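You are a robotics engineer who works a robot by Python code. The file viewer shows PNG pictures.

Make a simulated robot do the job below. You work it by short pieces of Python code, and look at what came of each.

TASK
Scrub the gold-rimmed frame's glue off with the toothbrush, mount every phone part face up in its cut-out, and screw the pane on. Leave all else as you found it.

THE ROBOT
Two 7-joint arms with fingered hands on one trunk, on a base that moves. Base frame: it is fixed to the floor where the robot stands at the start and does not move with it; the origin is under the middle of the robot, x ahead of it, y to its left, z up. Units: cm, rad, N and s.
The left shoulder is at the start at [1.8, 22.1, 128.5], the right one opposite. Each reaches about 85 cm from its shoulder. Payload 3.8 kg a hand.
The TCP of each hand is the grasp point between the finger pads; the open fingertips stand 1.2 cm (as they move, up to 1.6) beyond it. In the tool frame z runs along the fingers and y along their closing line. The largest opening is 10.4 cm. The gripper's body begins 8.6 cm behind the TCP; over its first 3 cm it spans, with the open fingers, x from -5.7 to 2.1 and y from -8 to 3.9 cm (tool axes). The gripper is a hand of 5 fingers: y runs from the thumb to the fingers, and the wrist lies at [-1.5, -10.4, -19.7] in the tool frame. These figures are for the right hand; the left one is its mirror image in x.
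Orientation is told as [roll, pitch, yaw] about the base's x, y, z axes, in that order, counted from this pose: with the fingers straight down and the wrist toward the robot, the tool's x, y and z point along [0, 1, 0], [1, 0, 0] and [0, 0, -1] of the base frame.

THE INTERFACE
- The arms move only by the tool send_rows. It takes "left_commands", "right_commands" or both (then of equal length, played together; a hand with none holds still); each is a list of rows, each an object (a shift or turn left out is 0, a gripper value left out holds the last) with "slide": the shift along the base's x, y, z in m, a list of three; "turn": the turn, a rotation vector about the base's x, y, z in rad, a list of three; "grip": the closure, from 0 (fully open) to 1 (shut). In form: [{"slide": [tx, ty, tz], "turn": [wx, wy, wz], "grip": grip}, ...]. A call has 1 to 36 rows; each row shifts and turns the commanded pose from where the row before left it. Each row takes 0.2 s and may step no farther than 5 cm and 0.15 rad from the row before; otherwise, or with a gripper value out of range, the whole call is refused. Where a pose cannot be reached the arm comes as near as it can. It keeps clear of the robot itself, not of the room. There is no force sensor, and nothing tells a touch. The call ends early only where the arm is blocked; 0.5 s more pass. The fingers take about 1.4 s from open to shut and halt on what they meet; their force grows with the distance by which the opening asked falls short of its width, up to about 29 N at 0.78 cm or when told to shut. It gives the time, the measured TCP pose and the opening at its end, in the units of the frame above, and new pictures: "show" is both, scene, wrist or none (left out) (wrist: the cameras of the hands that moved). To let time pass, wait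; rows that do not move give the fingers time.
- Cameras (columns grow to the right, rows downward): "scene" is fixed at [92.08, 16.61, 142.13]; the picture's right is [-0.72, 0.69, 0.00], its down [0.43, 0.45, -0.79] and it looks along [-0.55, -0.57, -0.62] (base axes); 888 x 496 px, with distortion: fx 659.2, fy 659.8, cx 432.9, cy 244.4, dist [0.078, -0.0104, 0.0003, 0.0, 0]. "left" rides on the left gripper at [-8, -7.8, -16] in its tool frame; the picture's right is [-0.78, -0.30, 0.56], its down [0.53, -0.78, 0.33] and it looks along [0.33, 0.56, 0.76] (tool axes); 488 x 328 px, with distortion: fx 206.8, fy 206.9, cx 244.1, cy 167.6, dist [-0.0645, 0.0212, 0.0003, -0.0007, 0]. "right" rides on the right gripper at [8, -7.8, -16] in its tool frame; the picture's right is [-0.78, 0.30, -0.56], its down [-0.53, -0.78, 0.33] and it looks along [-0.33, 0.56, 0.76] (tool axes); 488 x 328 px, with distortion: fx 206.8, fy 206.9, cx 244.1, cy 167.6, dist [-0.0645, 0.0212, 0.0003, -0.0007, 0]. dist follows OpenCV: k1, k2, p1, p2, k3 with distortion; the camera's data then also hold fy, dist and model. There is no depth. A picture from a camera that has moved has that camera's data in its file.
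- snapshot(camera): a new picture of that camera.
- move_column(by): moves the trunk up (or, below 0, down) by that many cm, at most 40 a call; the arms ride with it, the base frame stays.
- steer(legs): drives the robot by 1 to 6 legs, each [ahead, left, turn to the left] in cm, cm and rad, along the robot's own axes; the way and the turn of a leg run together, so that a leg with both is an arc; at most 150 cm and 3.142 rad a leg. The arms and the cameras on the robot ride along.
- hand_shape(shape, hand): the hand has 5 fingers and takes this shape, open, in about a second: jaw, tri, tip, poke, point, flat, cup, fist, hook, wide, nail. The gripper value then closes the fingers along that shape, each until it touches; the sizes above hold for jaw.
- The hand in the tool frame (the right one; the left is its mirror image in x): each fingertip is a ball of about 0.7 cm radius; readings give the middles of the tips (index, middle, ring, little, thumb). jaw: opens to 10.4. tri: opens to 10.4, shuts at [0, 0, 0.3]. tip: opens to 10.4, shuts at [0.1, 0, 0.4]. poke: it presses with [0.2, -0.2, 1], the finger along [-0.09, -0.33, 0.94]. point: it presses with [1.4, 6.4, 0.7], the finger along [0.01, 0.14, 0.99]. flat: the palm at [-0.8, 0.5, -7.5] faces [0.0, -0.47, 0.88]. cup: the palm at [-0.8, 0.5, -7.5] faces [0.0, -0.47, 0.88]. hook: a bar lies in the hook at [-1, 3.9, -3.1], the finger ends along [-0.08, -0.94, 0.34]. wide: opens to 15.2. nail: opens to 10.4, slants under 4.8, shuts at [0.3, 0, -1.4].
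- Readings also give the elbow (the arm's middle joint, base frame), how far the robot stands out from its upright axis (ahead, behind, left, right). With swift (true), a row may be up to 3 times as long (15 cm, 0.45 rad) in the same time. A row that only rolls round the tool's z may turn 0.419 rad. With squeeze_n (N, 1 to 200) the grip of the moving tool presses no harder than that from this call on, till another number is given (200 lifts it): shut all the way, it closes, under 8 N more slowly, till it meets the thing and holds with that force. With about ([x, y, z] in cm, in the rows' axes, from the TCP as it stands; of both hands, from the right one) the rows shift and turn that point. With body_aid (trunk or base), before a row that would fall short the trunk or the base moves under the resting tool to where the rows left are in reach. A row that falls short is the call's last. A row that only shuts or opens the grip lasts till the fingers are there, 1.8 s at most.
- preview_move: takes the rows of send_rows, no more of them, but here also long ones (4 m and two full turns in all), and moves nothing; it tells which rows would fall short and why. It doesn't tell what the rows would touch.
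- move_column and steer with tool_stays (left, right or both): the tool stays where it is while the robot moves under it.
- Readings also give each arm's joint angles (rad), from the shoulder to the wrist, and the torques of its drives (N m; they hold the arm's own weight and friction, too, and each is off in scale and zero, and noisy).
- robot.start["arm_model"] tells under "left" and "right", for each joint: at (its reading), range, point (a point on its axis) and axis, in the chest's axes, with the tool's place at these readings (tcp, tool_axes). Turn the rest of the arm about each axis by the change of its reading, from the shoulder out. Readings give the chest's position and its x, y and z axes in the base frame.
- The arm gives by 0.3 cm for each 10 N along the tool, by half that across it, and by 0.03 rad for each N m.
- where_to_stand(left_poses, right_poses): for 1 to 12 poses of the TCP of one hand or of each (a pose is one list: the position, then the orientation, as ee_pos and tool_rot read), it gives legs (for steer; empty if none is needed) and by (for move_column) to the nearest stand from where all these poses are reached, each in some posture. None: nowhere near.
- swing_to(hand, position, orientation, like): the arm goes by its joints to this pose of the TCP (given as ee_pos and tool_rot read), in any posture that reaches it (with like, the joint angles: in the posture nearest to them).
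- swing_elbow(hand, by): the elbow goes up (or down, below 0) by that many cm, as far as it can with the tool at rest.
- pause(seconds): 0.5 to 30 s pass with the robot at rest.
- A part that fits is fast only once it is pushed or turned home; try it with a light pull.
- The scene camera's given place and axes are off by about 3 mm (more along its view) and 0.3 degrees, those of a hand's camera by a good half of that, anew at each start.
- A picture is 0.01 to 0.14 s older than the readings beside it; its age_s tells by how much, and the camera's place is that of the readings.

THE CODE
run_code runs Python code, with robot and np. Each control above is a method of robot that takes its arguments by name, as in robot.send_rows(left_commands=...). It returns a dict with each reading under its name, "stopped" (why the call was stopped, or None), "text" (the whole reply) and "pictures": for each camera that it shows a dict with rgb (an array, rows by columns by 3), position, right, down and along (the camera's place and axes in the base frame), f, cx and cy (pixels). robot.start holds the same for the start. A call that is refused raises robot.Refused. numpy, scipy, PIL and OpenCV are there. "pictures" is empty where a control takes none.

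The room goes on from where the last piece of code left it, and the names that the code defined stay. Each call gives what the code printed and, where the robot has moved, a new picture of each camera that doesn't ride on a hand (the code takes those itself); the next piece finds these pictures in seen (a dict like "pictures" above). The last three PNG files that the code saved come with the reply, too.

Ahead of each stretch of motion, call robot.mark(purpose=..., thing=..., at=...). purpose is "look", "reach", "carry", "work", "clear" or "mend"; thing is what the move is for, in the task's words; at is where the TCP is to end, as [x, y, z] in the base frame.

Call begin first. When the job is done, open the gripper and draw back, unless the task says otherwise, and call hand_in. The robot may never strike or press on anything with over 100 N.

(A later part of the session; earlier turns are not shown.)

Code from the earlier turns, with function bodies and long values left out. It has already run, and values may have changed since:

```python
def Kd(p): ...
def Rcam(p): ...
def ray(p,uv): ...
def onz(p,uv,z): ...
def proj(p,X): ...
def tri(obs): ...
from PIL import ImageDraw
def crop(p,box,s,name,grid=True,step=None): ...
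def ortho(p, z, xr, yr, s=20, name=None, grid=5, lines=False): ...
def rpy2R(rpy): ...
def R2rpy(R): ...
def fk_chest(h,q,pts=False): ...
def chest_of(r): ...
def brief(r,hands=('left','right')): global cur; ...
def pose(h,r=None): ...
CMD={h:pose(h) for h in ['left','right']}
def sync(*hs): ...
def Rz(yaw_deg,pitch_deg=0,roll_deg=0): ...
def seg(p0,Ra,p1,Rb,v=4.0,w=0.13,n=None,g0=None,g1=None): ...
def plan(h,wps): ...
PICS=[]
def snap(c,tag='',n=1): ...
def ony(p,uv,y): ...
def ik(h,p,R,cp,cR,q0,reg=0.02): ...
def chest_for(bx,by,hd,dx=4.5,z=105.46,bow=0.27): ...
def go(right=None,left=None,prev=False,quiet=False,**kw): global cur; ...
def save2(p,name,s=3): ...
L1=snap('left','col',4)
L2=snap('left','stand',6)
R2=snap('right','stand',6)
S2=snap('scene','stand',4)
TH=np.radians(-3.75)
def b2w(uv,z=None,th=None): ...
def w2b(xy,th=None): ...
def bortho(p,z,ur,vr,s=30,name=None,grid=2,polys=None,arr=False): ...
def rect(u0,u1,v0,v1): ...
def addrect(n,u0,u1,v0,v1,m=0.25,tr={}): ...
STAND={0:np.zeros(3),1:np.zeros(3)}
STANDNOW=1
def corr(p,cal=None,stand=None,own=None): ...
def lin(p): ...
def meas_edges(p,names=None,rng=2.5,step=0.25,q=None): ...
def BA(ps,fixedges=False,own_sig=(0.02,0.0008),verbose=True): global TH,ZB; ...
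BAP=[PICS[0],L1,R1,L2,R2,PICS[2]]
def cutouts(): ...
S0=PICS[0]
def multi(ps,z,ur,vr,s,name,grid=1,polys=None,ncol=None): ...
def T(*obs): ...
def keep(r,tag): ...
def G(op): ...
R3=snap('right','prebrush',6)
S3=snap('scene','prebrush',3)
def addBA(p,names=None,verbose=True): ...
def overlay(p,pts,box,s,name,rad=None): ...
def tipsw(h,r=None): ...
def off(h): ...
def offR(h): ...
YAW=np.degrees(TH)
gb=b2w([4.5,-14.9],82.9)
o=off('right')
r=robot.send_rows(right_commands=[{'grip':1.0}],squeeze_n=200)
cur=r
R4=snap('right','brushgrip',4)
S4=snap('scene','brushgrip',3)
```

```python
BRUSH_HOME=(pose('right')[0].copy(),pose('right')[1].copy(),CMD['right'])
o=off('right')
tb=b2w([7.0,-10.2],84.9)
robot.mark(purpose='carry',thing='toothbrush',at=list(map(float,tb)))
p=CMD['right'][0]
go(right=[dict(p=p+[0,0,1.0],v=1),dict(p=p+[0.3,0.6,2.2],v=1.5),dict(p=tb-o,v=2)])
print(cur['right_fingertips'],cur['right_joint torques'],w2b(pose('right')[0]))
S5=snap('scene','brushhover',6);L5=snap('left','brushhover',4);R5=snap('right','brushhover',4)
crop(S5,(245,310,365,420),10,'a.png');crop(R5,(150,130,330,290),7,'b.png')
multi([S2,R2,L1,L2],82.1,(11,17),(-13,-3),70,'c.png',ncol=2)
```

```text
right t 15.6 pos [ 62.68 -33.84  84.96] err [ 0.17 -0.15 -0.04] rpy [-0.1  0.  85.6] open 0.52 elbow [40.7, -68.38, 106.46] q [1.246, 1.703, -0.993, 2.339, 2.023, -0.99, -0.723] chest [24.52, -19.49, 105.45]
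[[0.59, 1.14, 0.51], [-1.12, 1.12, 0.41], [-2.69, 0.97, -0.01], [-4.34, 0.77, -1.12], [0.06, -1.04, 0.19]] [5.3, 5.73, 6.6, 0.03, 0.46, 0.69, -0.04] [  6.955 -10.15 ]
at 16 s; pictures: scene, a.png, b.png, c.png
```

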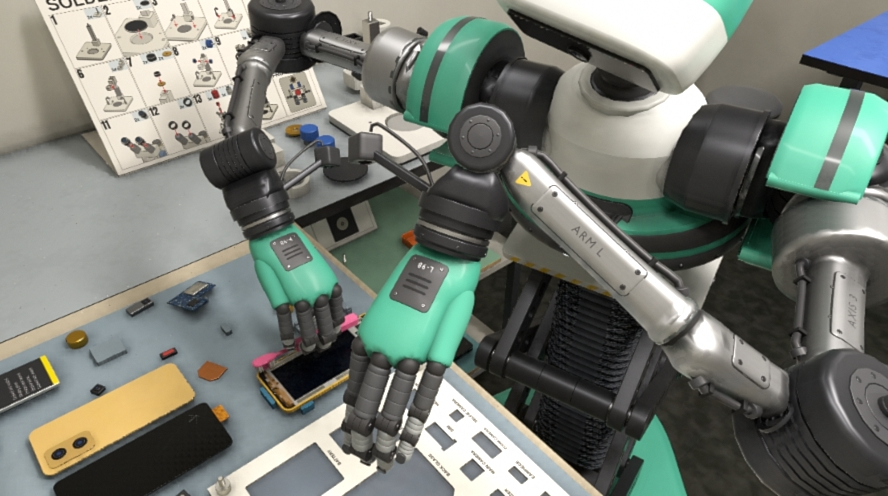

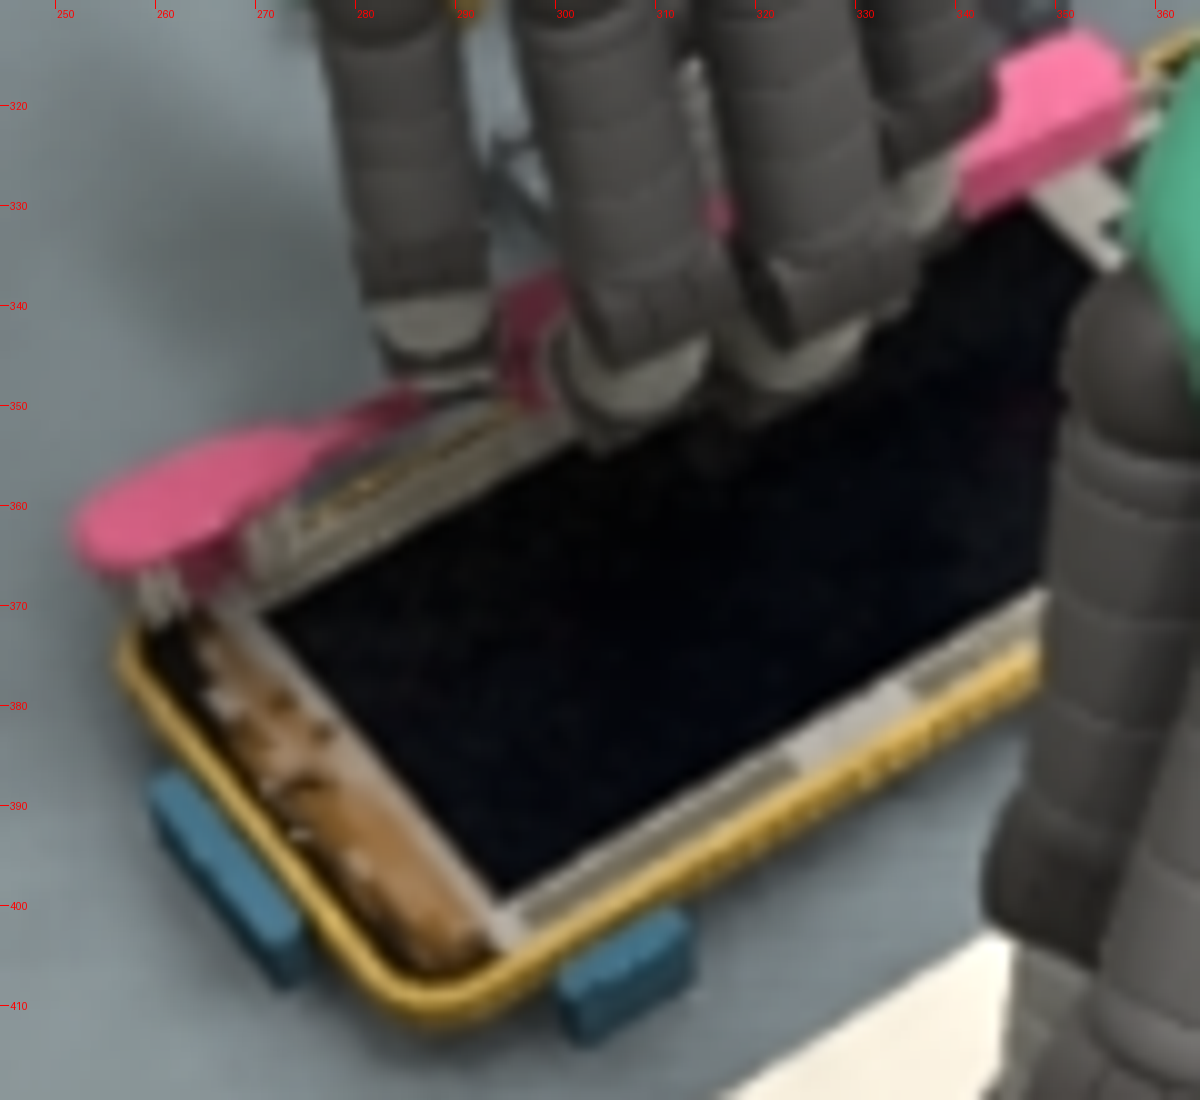

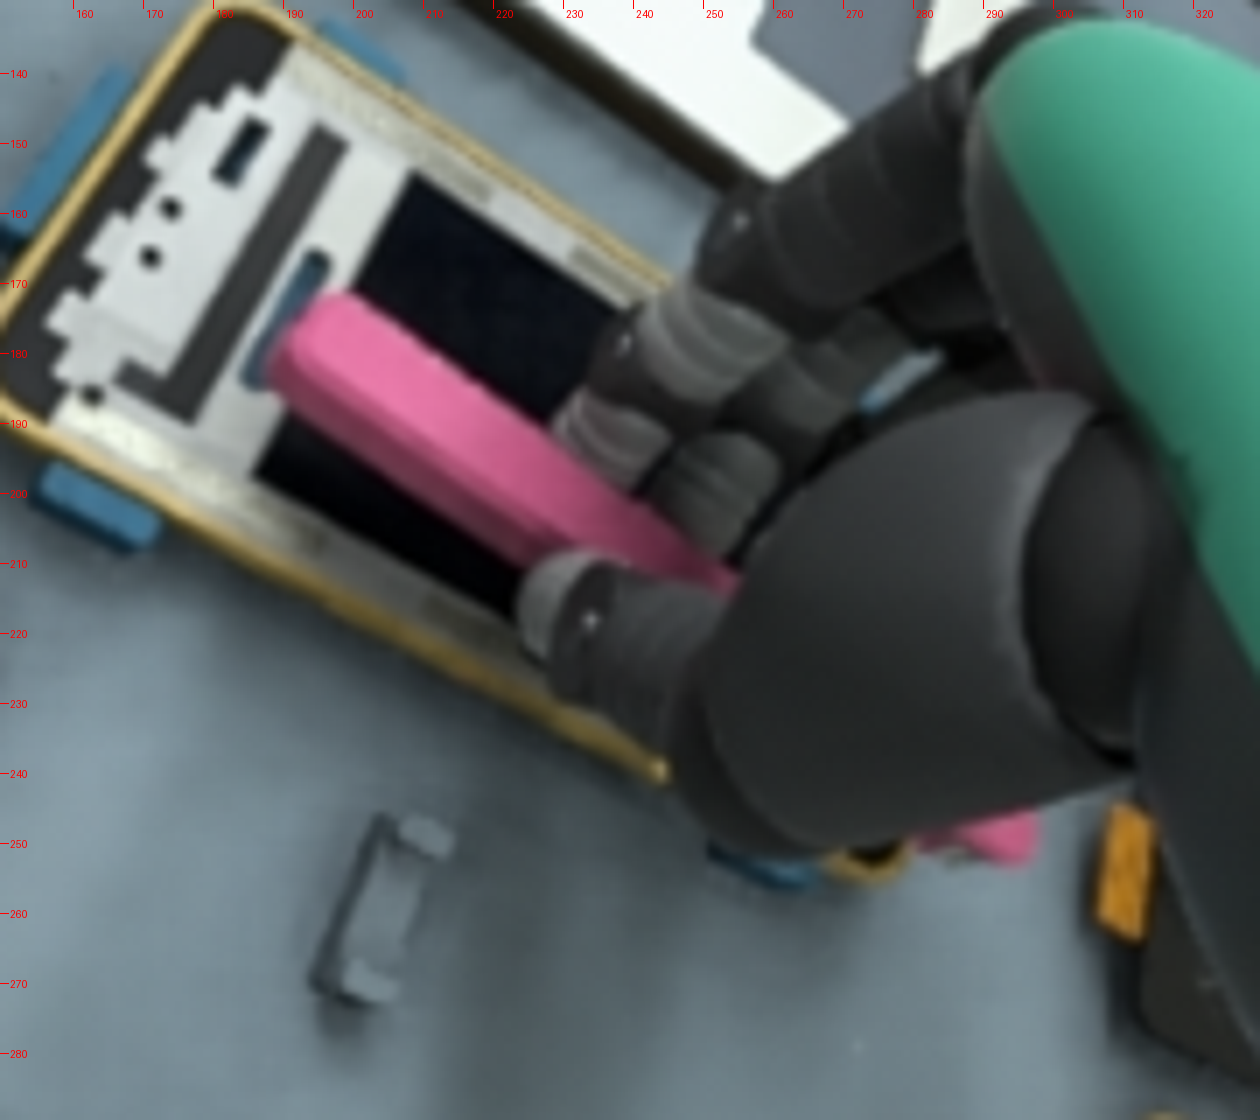

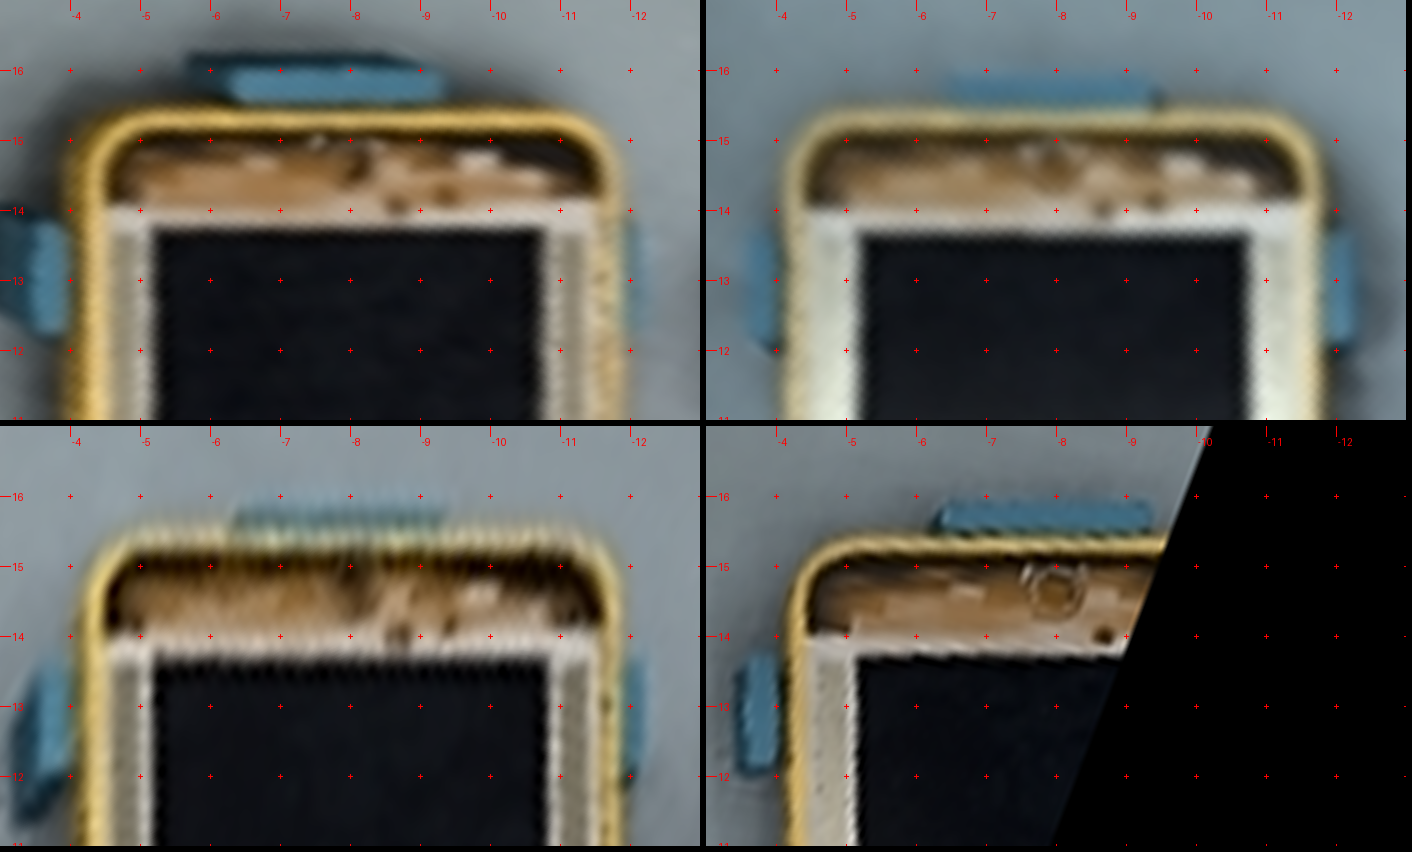

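```python
print('cap',T((S5,(257,361.2)),(R5,(290.5,246.5))))
print('cap at rest',T((S2,(261,344)),(R2,(157.3,224))))
print('tail',T((S5,(351.5,316)),(R5,(196.5,178))))
print('tail at rest',T((S2,(346.5,297)),(R2,(68.5,307.8))))
# bristle ends at rest: scene + left start picture
crop(L1,(435,0,488,40),20,'a.png');crop(S2,(250,328,290,360),25,'b.png')
multi([S5,R5],84.4,(10,17),(-14,-7),90,'c.png')
print(np.round(robot.snapshot(camera='right').get('right_joint torques',0),2))
```

```text
cap (array([ 70.423, -35.098,  84.382]), array([ 14.77 , -10.828]), [0.25, 0.25])
cap at rest (array([ 67.953, -39.01 ,  82.555]), array([ 12.599, -14.913]), [0.07, 0.07])
tail (array([ 58.161, -33.157,  84.805]), array([ 2.398, -9.805]), [0.19, 0.19])
tail at rest (array([ 55.39 , -38.102,  82.956]), array([  0.003, -14.943]), [0.08, 0.08])
0
at 16 s; pictures: a.png, b.png, c.png
```

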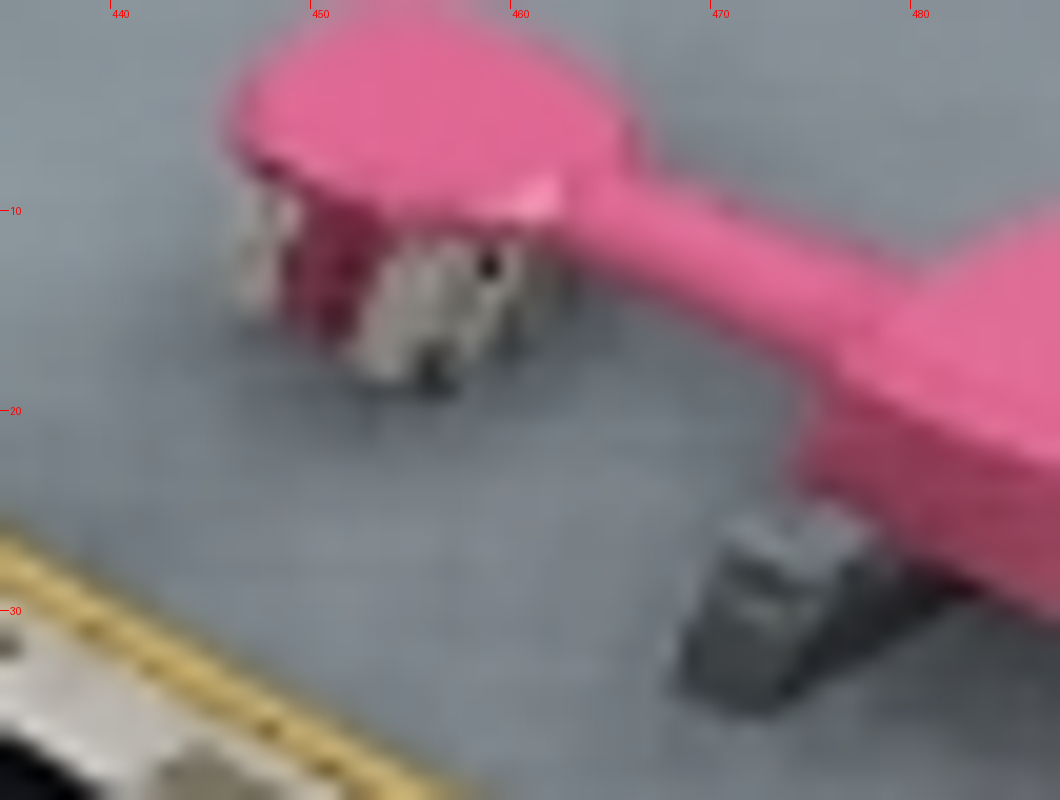

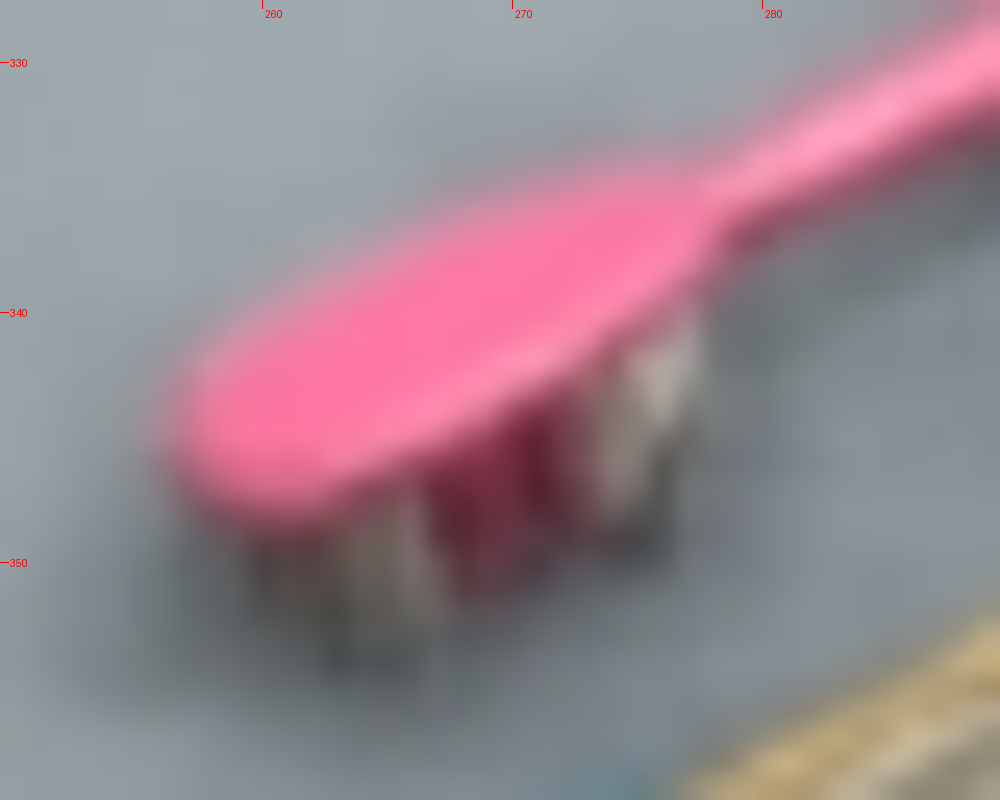

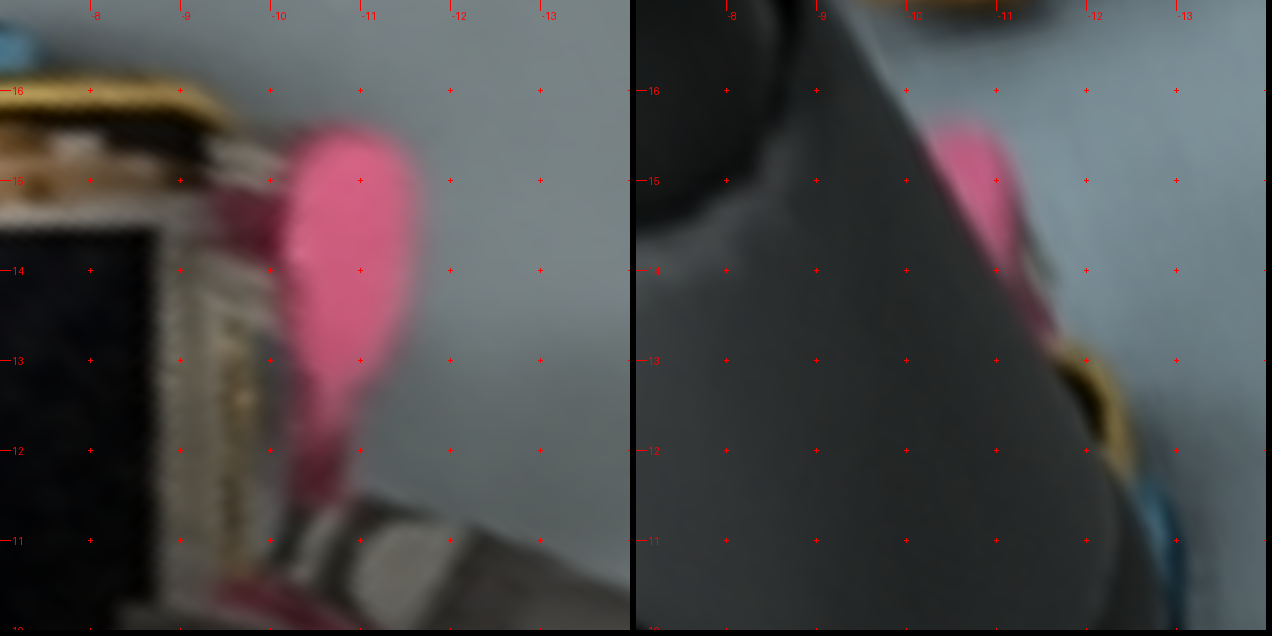

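```python
print('bristle bottom',T((S2,(275,349.5)),(L1,(454,18))))
o=off('right')
HB=np.array([7.25,-0.55])   # pad centre relative to the TCP in board axes
def padp(u,v,z): return b2w(np.array([u,v])-HB,z)-o
zs=84.96-1.05-0.15
robot.mark(purpose='work',thing="frame's glue",at=list(map(float,padp(14.1,-10.4,zs))))
w=[dict(p=padp(14.1,-10.4,zs+.35),v=.5),dict(p=padp(14.1,-10.4,zs),v=.2)]
for i in range(2): w+=[dict(p=padp(14.1,-5.5,zs),n=4),dict(p=padp(14.1,-10.4,zs),n=4)]
go(right=w)
print(cur['right_fingertips'],cur['right_joint torques'],w2b(pose('right')[0]))
S6=snap('scene','scrub1',6);L6=snap('left','scrub1',4);R6=snap('right','scrub1',4)
crop(S6,(245,310,365,420),10,'a.png');crop(R6,(150,130,330,290),7,'b.png')
multi([S5,S6,L5,L6],82.1,(11,17),(-13,-3),70,'c.png',ncol=2)
```

```text
bristle bottom (array([ 66.605, -38.629,  80.978]), array([ 11.226, -14.633]), [0.09, 0.09])
right t 20.0 pos [ 62.55 -33.49  83.75] err [ 0.13 -0.11 -0.05] rpy [-0.2  0.1 85.7] open 0.53 elbow [40.99, -68.28, 106.69] q [1.176, 1.7, -0.969, 2.346, 1.997, -0.948, -0.728] chest [24.53, -19.49, 105.45]
[[0.5, 1.07, 0.52], [-0.98, 1.07, 0.34], [-2.72, 1.01, -0.06], [-4.34, 0.77, -1.12], [-0.05, -1.07, 0.21]] [5.03, 5.77, 6.73, -0.15, 0.41, 0.39, 0.07] [ 6.8   -9.811]
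at 20 s; pictures: scene, a.png, b.png, c.png
```

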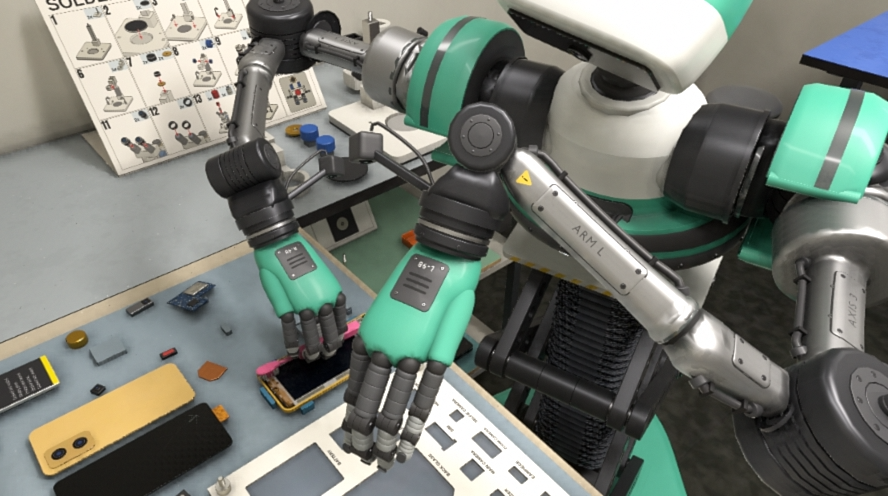

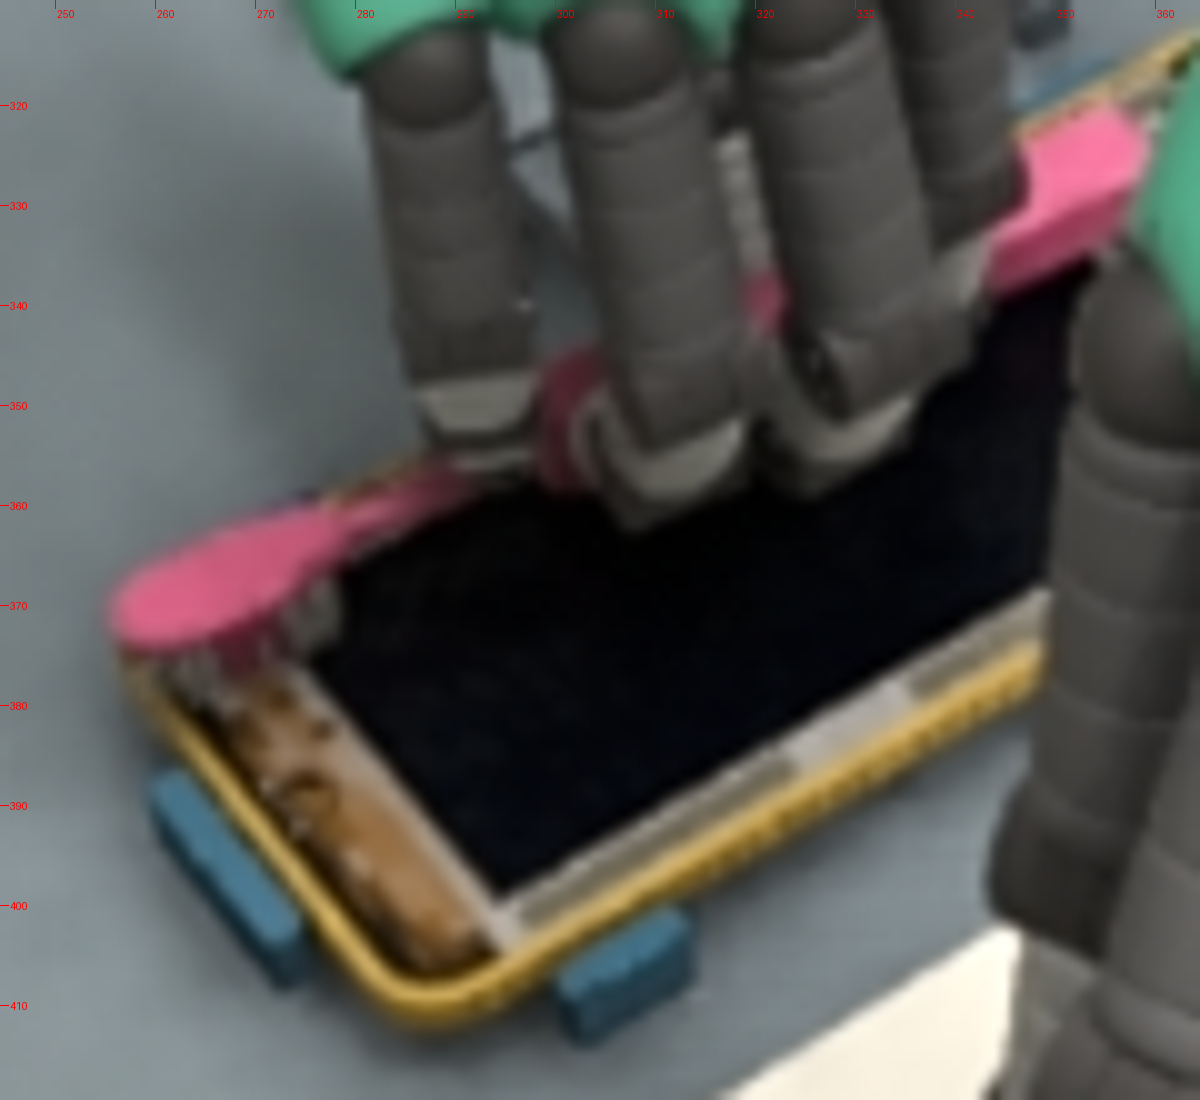

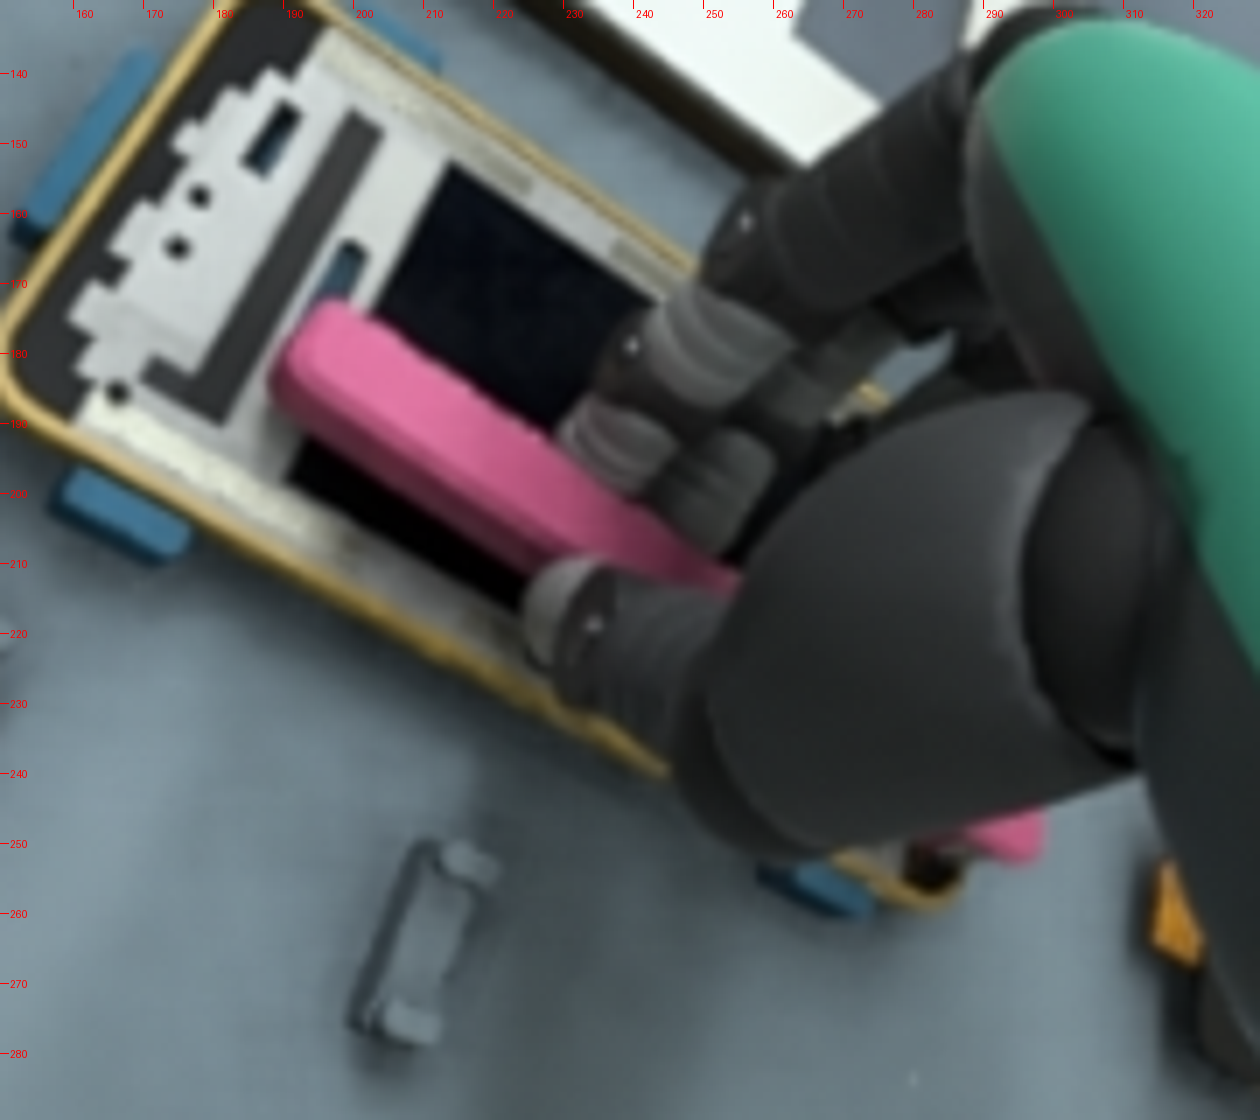

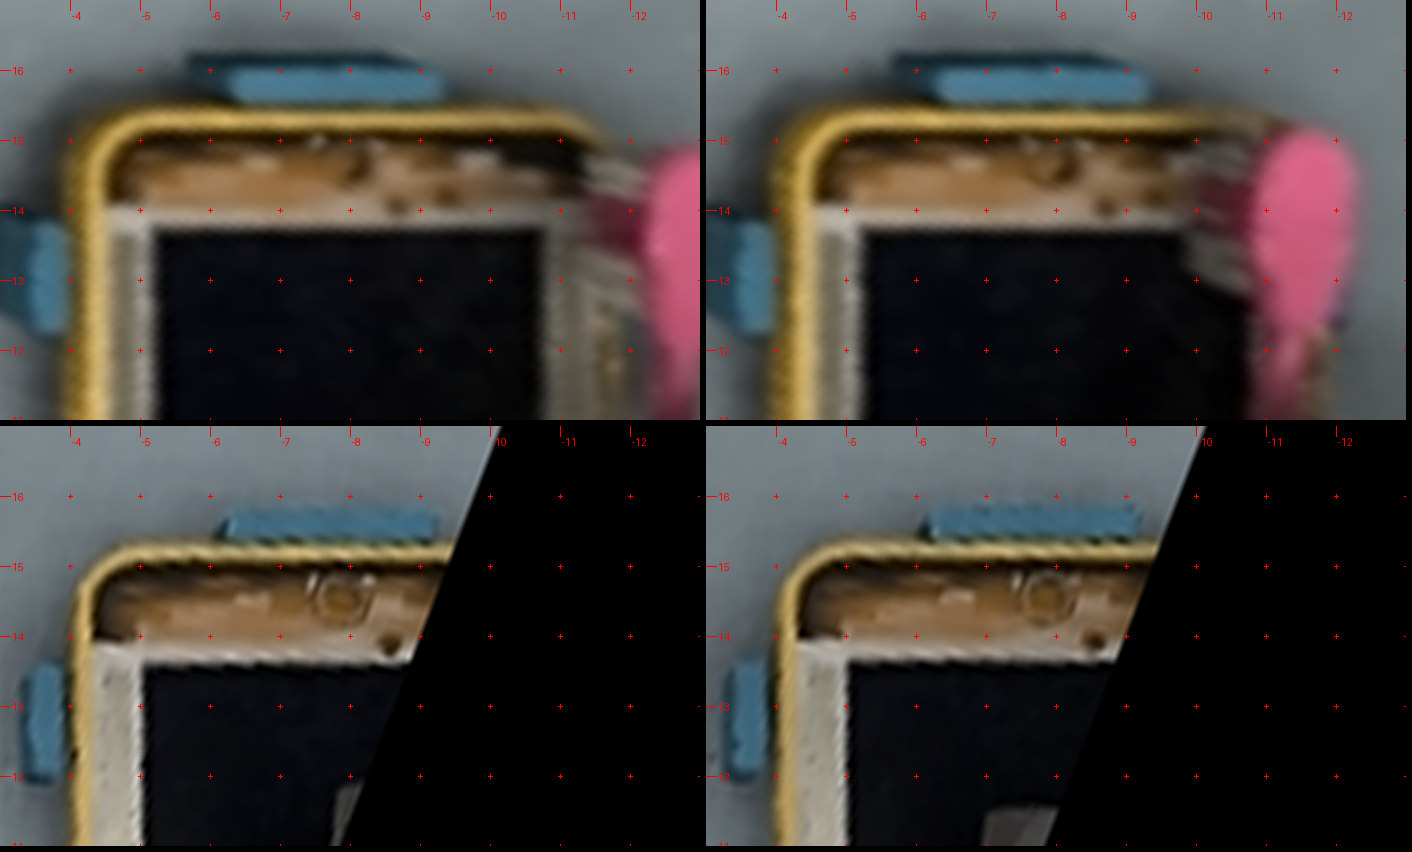

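```python
print(L2['position'],L5['position'],L6['position'])
STAND[2]=np.zeros(3);L2['stand']=2;R2['stand']=2
addBA(L5,verbose=False);addBA(R5,verbose=False);addBA(R4)
def glue(p):
    a=bortho(corr(p),82.1,(13.8,15.1),(-11.2,-4.6),10,arr=True).astype(float)
    return (a[...,0]-a[...,2])/(a.sum(2)+1)
for p in (S2,S5,S6): print(np.round(100*glue(p)[3:10].mean(0)[::4]).astype(int))
print('black c',T((S2,(294.5,399.5)),(R2,(117,170.5))),T((S2,(347,329.2)),(R2,(68.6,258.6)),(R5,(185.5,197))))
multi([S6,R2,L1,L6],82.1,(11,17),(-13,-3),70,'c.png',ncol=2)
```

```text
[ 63.32 -21.64 113.87] [ 63.26 -21.57 113.9 ] [ 63.28 -21.55 113.88]
ZB 82.350+-0.129 TH -4.069 bias {'scene': 0.29, 'left': 0.12, 'right': 0.22} stand {0: array([-0.264,  0.048,  0.002]), 1: array([0., 0., 0.]), 2: array([-0.124,  0.086,  0.001])}
scene [-0.14  -0.254 -0.179] [ 0.195  0.082 -0.122] sd [0.194 0.161 0.16 ]
left [-0.15  -0.011  0.195] [ 0.036  0.062 -0.033] sd [0.085 0.065 0.096]
right [ 0.226 -0.136  0.176] [ 0.061 -0.075 -0.058] sd [0.074 0.054 0.093]
scene start 248 rms px 0.06 [ 0. -0.  0.] [-0.001  0.006  0.001]
left col 513 rms px 0.10 [ 0.003 -0.018 -0.012] [-0.042  0.009  0.038]
right col 429 rms px 0.08 [-0.013  0.048 -0.014] [0.099 0.073 0.072]
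left stand 459 rms px 0.13 [-0.011  0.022  0.04 ] [ 0.052  0.008 -0.023]
right stand 172 rms px 0.10 [ 0.011 -0.022 -0.007] [-0.031 -0.003 -0.004]
right start 236 rms px 0.10 [ 0.009 -0.029  0.005] [-0.024 -0.022 -0.128]
right prebrush 323 rms px 0.09 [-0.034  0.029  0.01 ] [0.03  0.025 0.078]
left brushhover 467 rms px 0.13 [ 0.004 -0.003 -0.029] [-0.017 -0.006 -0.015]
right brushhover 363 rms px 0.09 [ 0.073 -0.023  0.008] [-0.009  0.013 -0.072]
right brushgrip 344 rms px 0.09 [-0.043 -0.003 -0.   ] [ 0.024 -0.079  0.06 ]
[42 26 25 22 23 20 27 24 25 18 18 23 19 12 17 12 22]
[50 28 28 25 24 21 29 26 27 19 19 25 21 12 18 14 30]
[50 28 28 24 24 21 28 27 25 22 19 25 25 12 11 15 18]
black c (array([ 69.677, -29.273,  82.171]), array([13.575, -5.123]), [0.01, 0.01]) (array([ 58.488, -34.005,  82.081]), array([  2.75 , -10.637]), [0.04, 0.02, 0.03])
at 20 s; pictures: c.png
```

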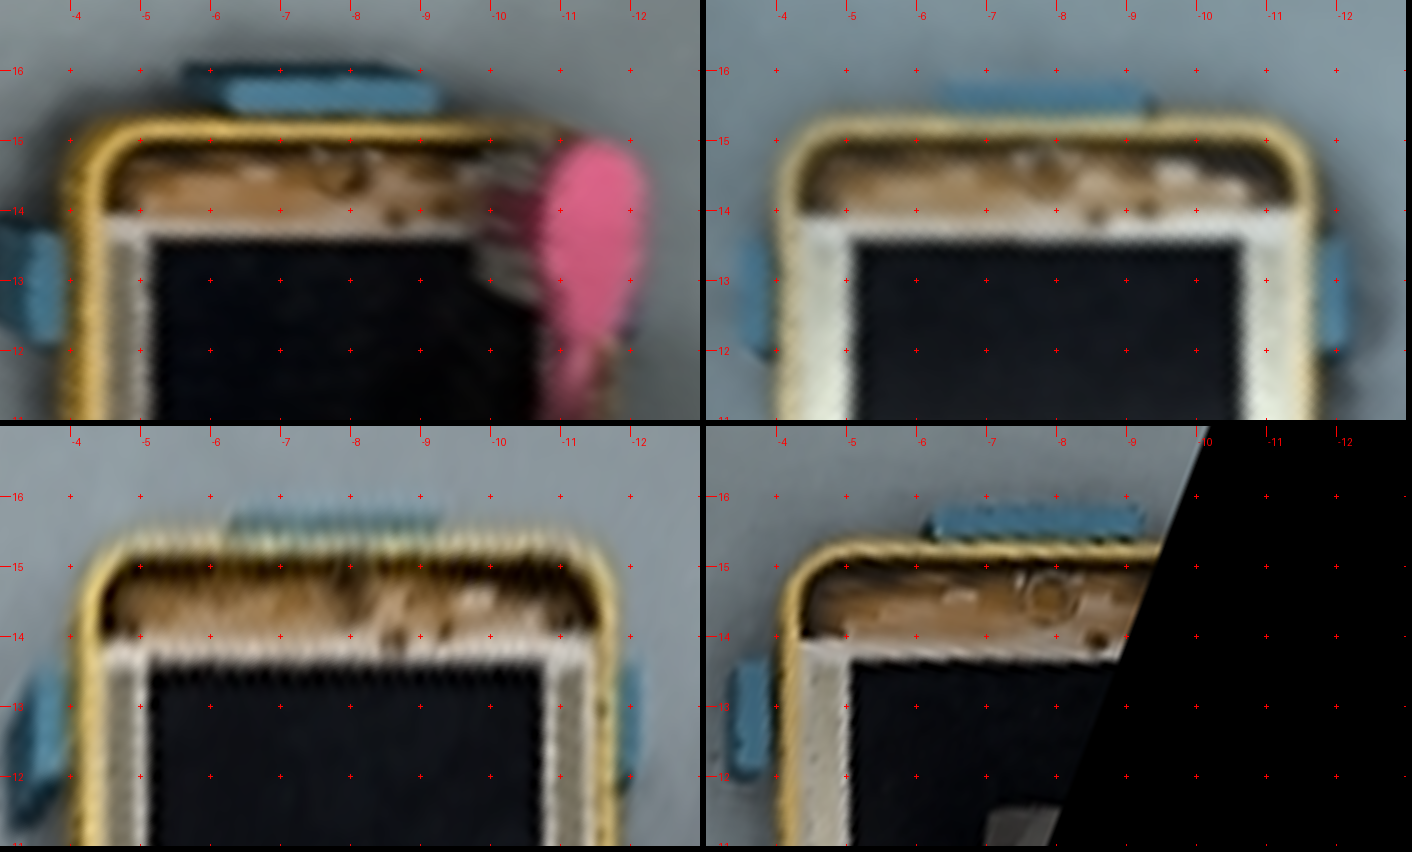

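```python
zs-=0.3
def scrub(nc,u=14.05,v0=-10.3,v1=-5.4,n=4,pre=True):
    w=[dict(p=padp(u,v0,zs),v=.15)] if pre else []
    for i in range(nc): w+=[dict(p=padp(u,v1,zs),n=n),dict(p=padp(u,v0,zs),n=n)]
    go(right=w)
    print(cur['right_fingertips'],cur['right_joint torques'],w2b(pose('right')[0]))
scrub(2)
S7=snap('scene','scrub2',6);L7=snap('left','scrub2',4);R7=snap('right','scrub2',4)
for p in (S6,S7): print(np.round(100*glue(p)[3:10].mean(0)[::4]).astype(int))
crop(S7,(245,310,365,420),10,'a.png');crop(R7,(150,130,330,290),7,'b.png')
multi([S6,S7,L6,L7],82.1,(11,17),(-13,-3),70,'c.png',ncol=2)
```

```text
right t 24.2 pos [ 62.68 -33.48  83.52] err [ 0.26 -0.22  0.02] rpy [-0.3 -0.1 85.6] open 0.47 elbow [41.29, -68.32, 106.67] q [1.126, 1.696, -0.927, 2.342, 1.991, -0.937, -0.724] chest [24.5, -19.5, 105.45]
[[0.57, 0.95, 0.4], [-1.27, 1.0, 0.36], [-2.83, 1.1, -0.07], [-4.34, 0.77, -1.12], [-0.03, -1.07, 0.25]] [4.33, 5.63, 6.3, -0.06, 0.3, 0.25, 0.11] [ 6.894 -9.816]
[50 28 28 24 24 21 28 27 25 22 19 25 25 12 11 15 18]
[51 26 26 21 22 18 25 26 26 20 17 23 23 16 14 17 19]
at 24 s; pictures: scene, a.png, b.png, c.png
```

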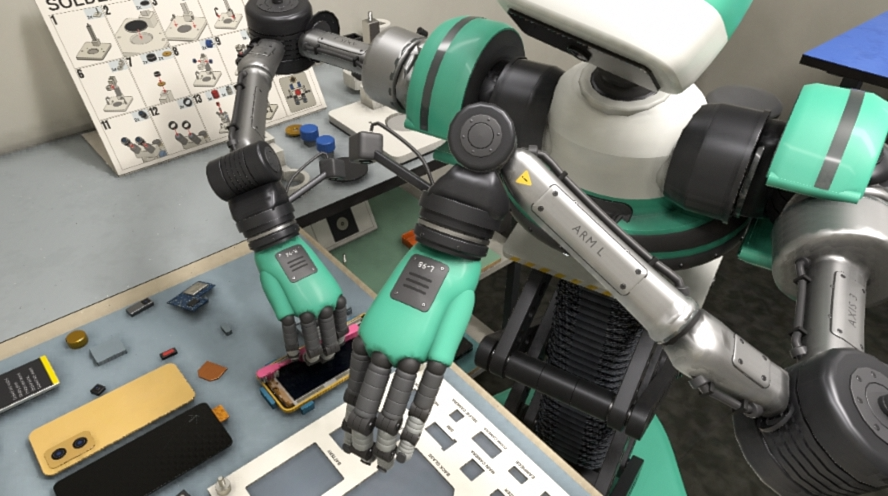

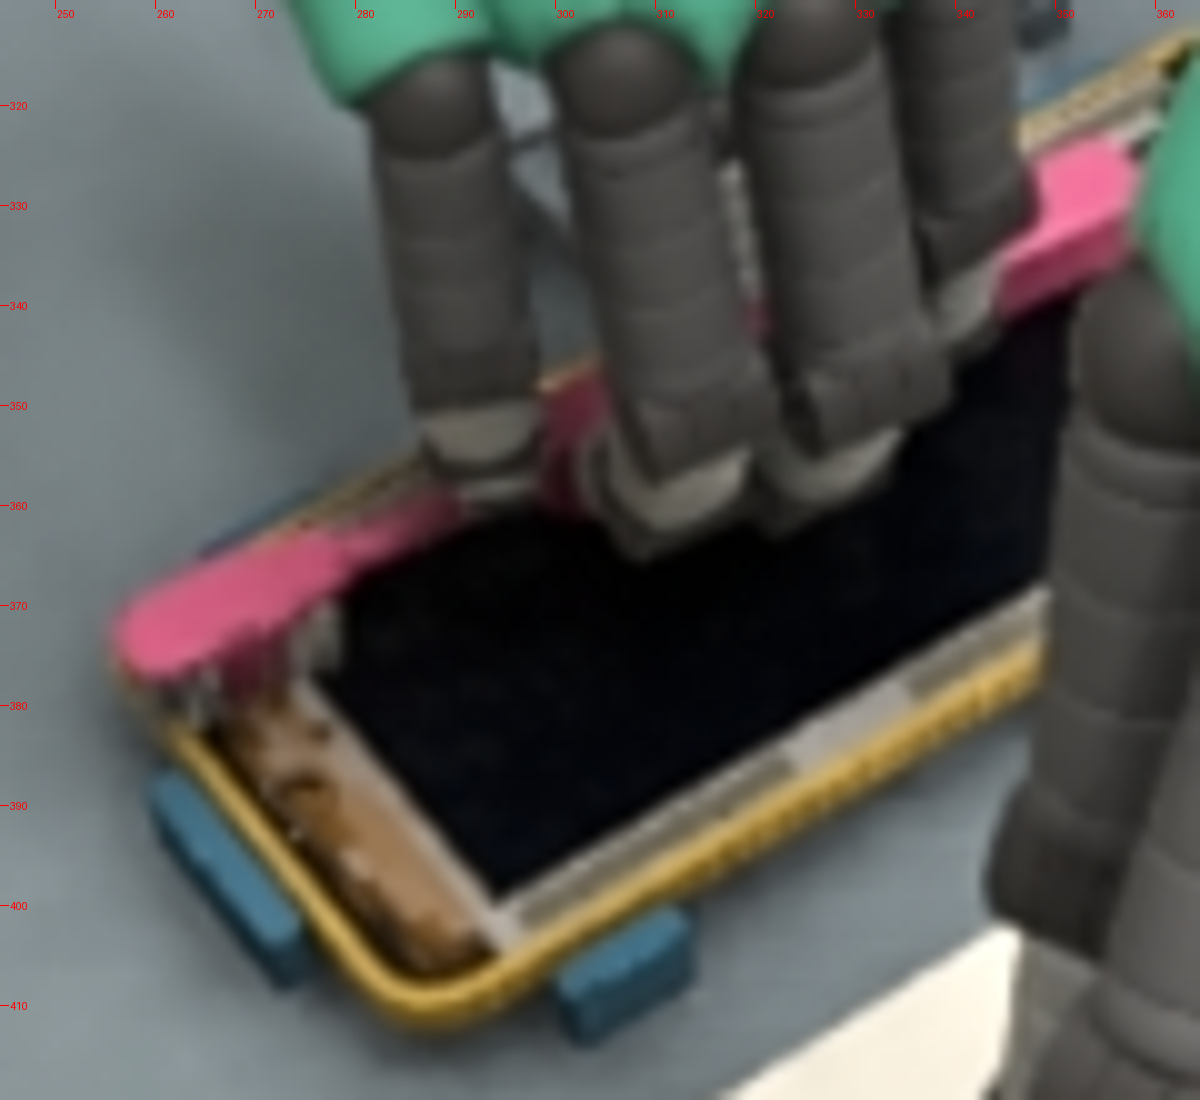

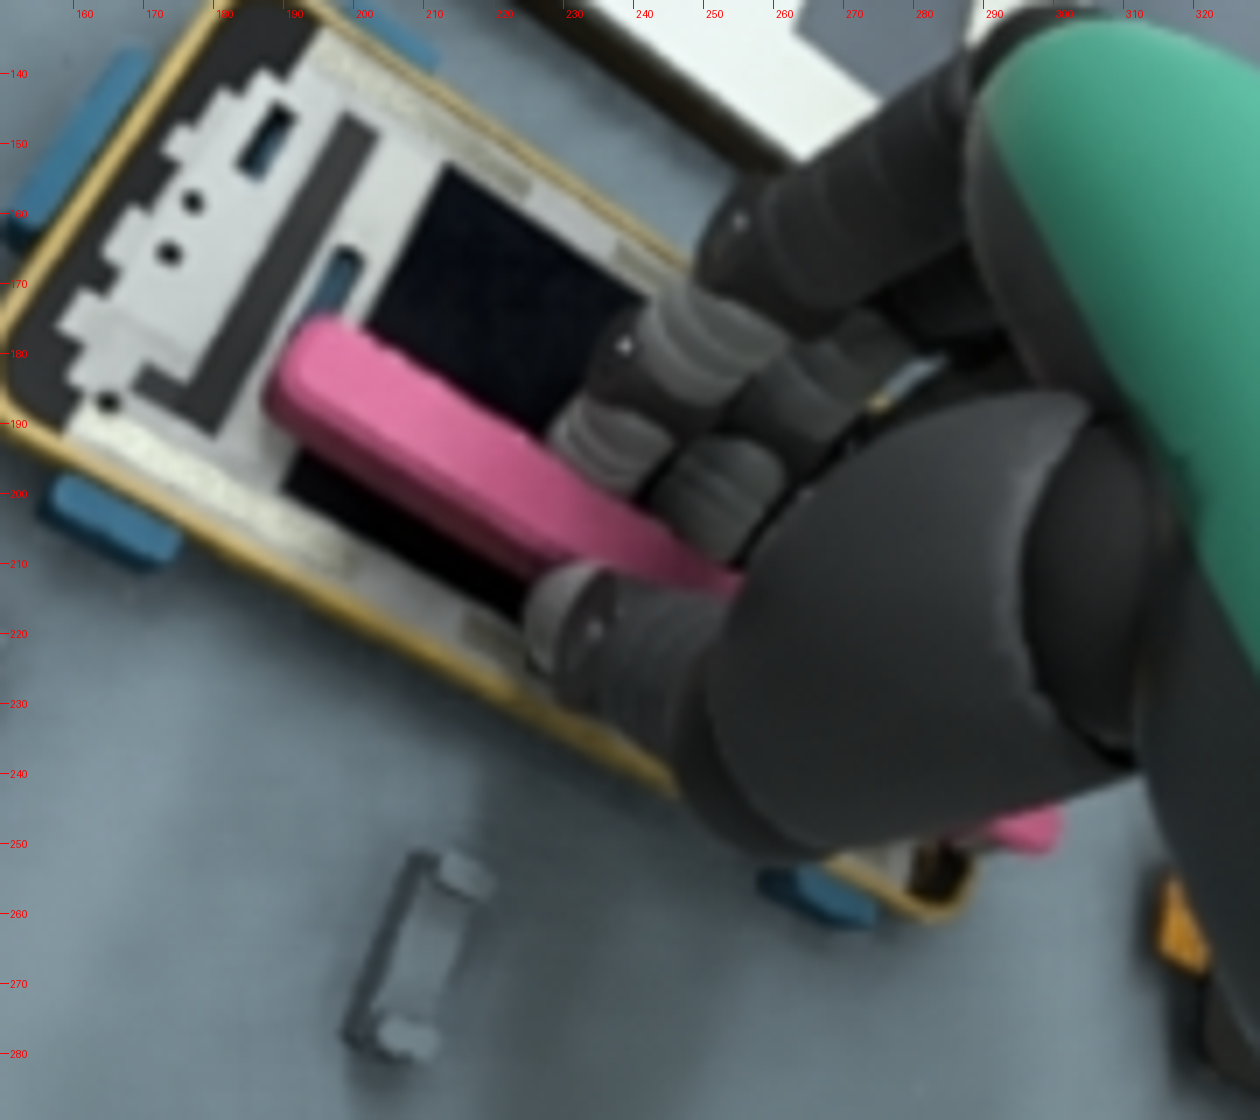

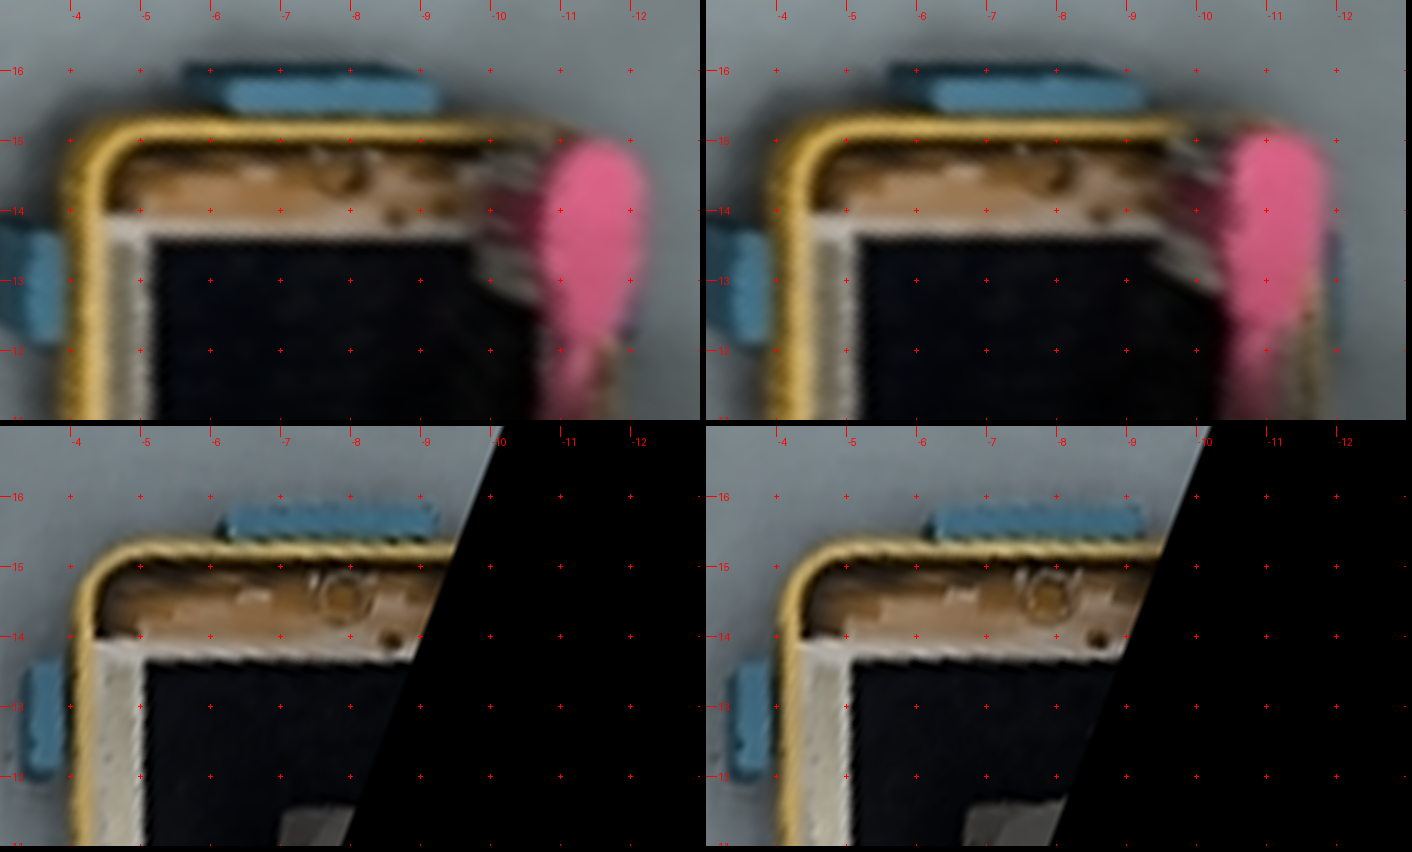

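```python
zs-=0.1
scrub(5,u=14.05,v0=-10.8,v1=-4.9,n=3)
S8=snap('scene','scrub3',6);L8=snap('left','scrub3',4);R8=snap('right','scrub3',4)
for p in (S7,S8): print(np.round(100*glue(p)[3:10].mean(0)[::4]).astype(int))
crop(R8,(150,130,330,290),5,'b.png')
multi([S7,S8,L7,L8],82.1,(11,17),(-13,-3),70,'c.png',ncol=2)
```

```text
right t 31.4 pos [ 62.53 -33.7   83.41] err [0.15 0.05 0.01] rpy [-0.3 -0.1 85.6] open 0.51 elbow [40.86, -68.26, 106.92] q [1.115, 1.712, -0.93, 2.344, 2.004, -0.927, -0.745] chest [24.45, -19.51, 105.48]
[[0.51, 0.93, 0.37], [-0.96, 0.89, 0.29], [-2.8, 0.82, -0.12], [-4.34, 0.77, -1.12], [0.09, -1.19, 0.33]] [3.82, 5.75, 6.35, -0.38, 0.18, 0.2, 0.03] [  6.76  -10.046]
[51 26 26 21 22 18 25 26 26 20 17 23 23 16 14 17 19]
[39 22 17 17 12  9 19 17 22  9 12 17  9  9 12  9 10]
at 31 s; pictures: scene, b.png, c.png
```

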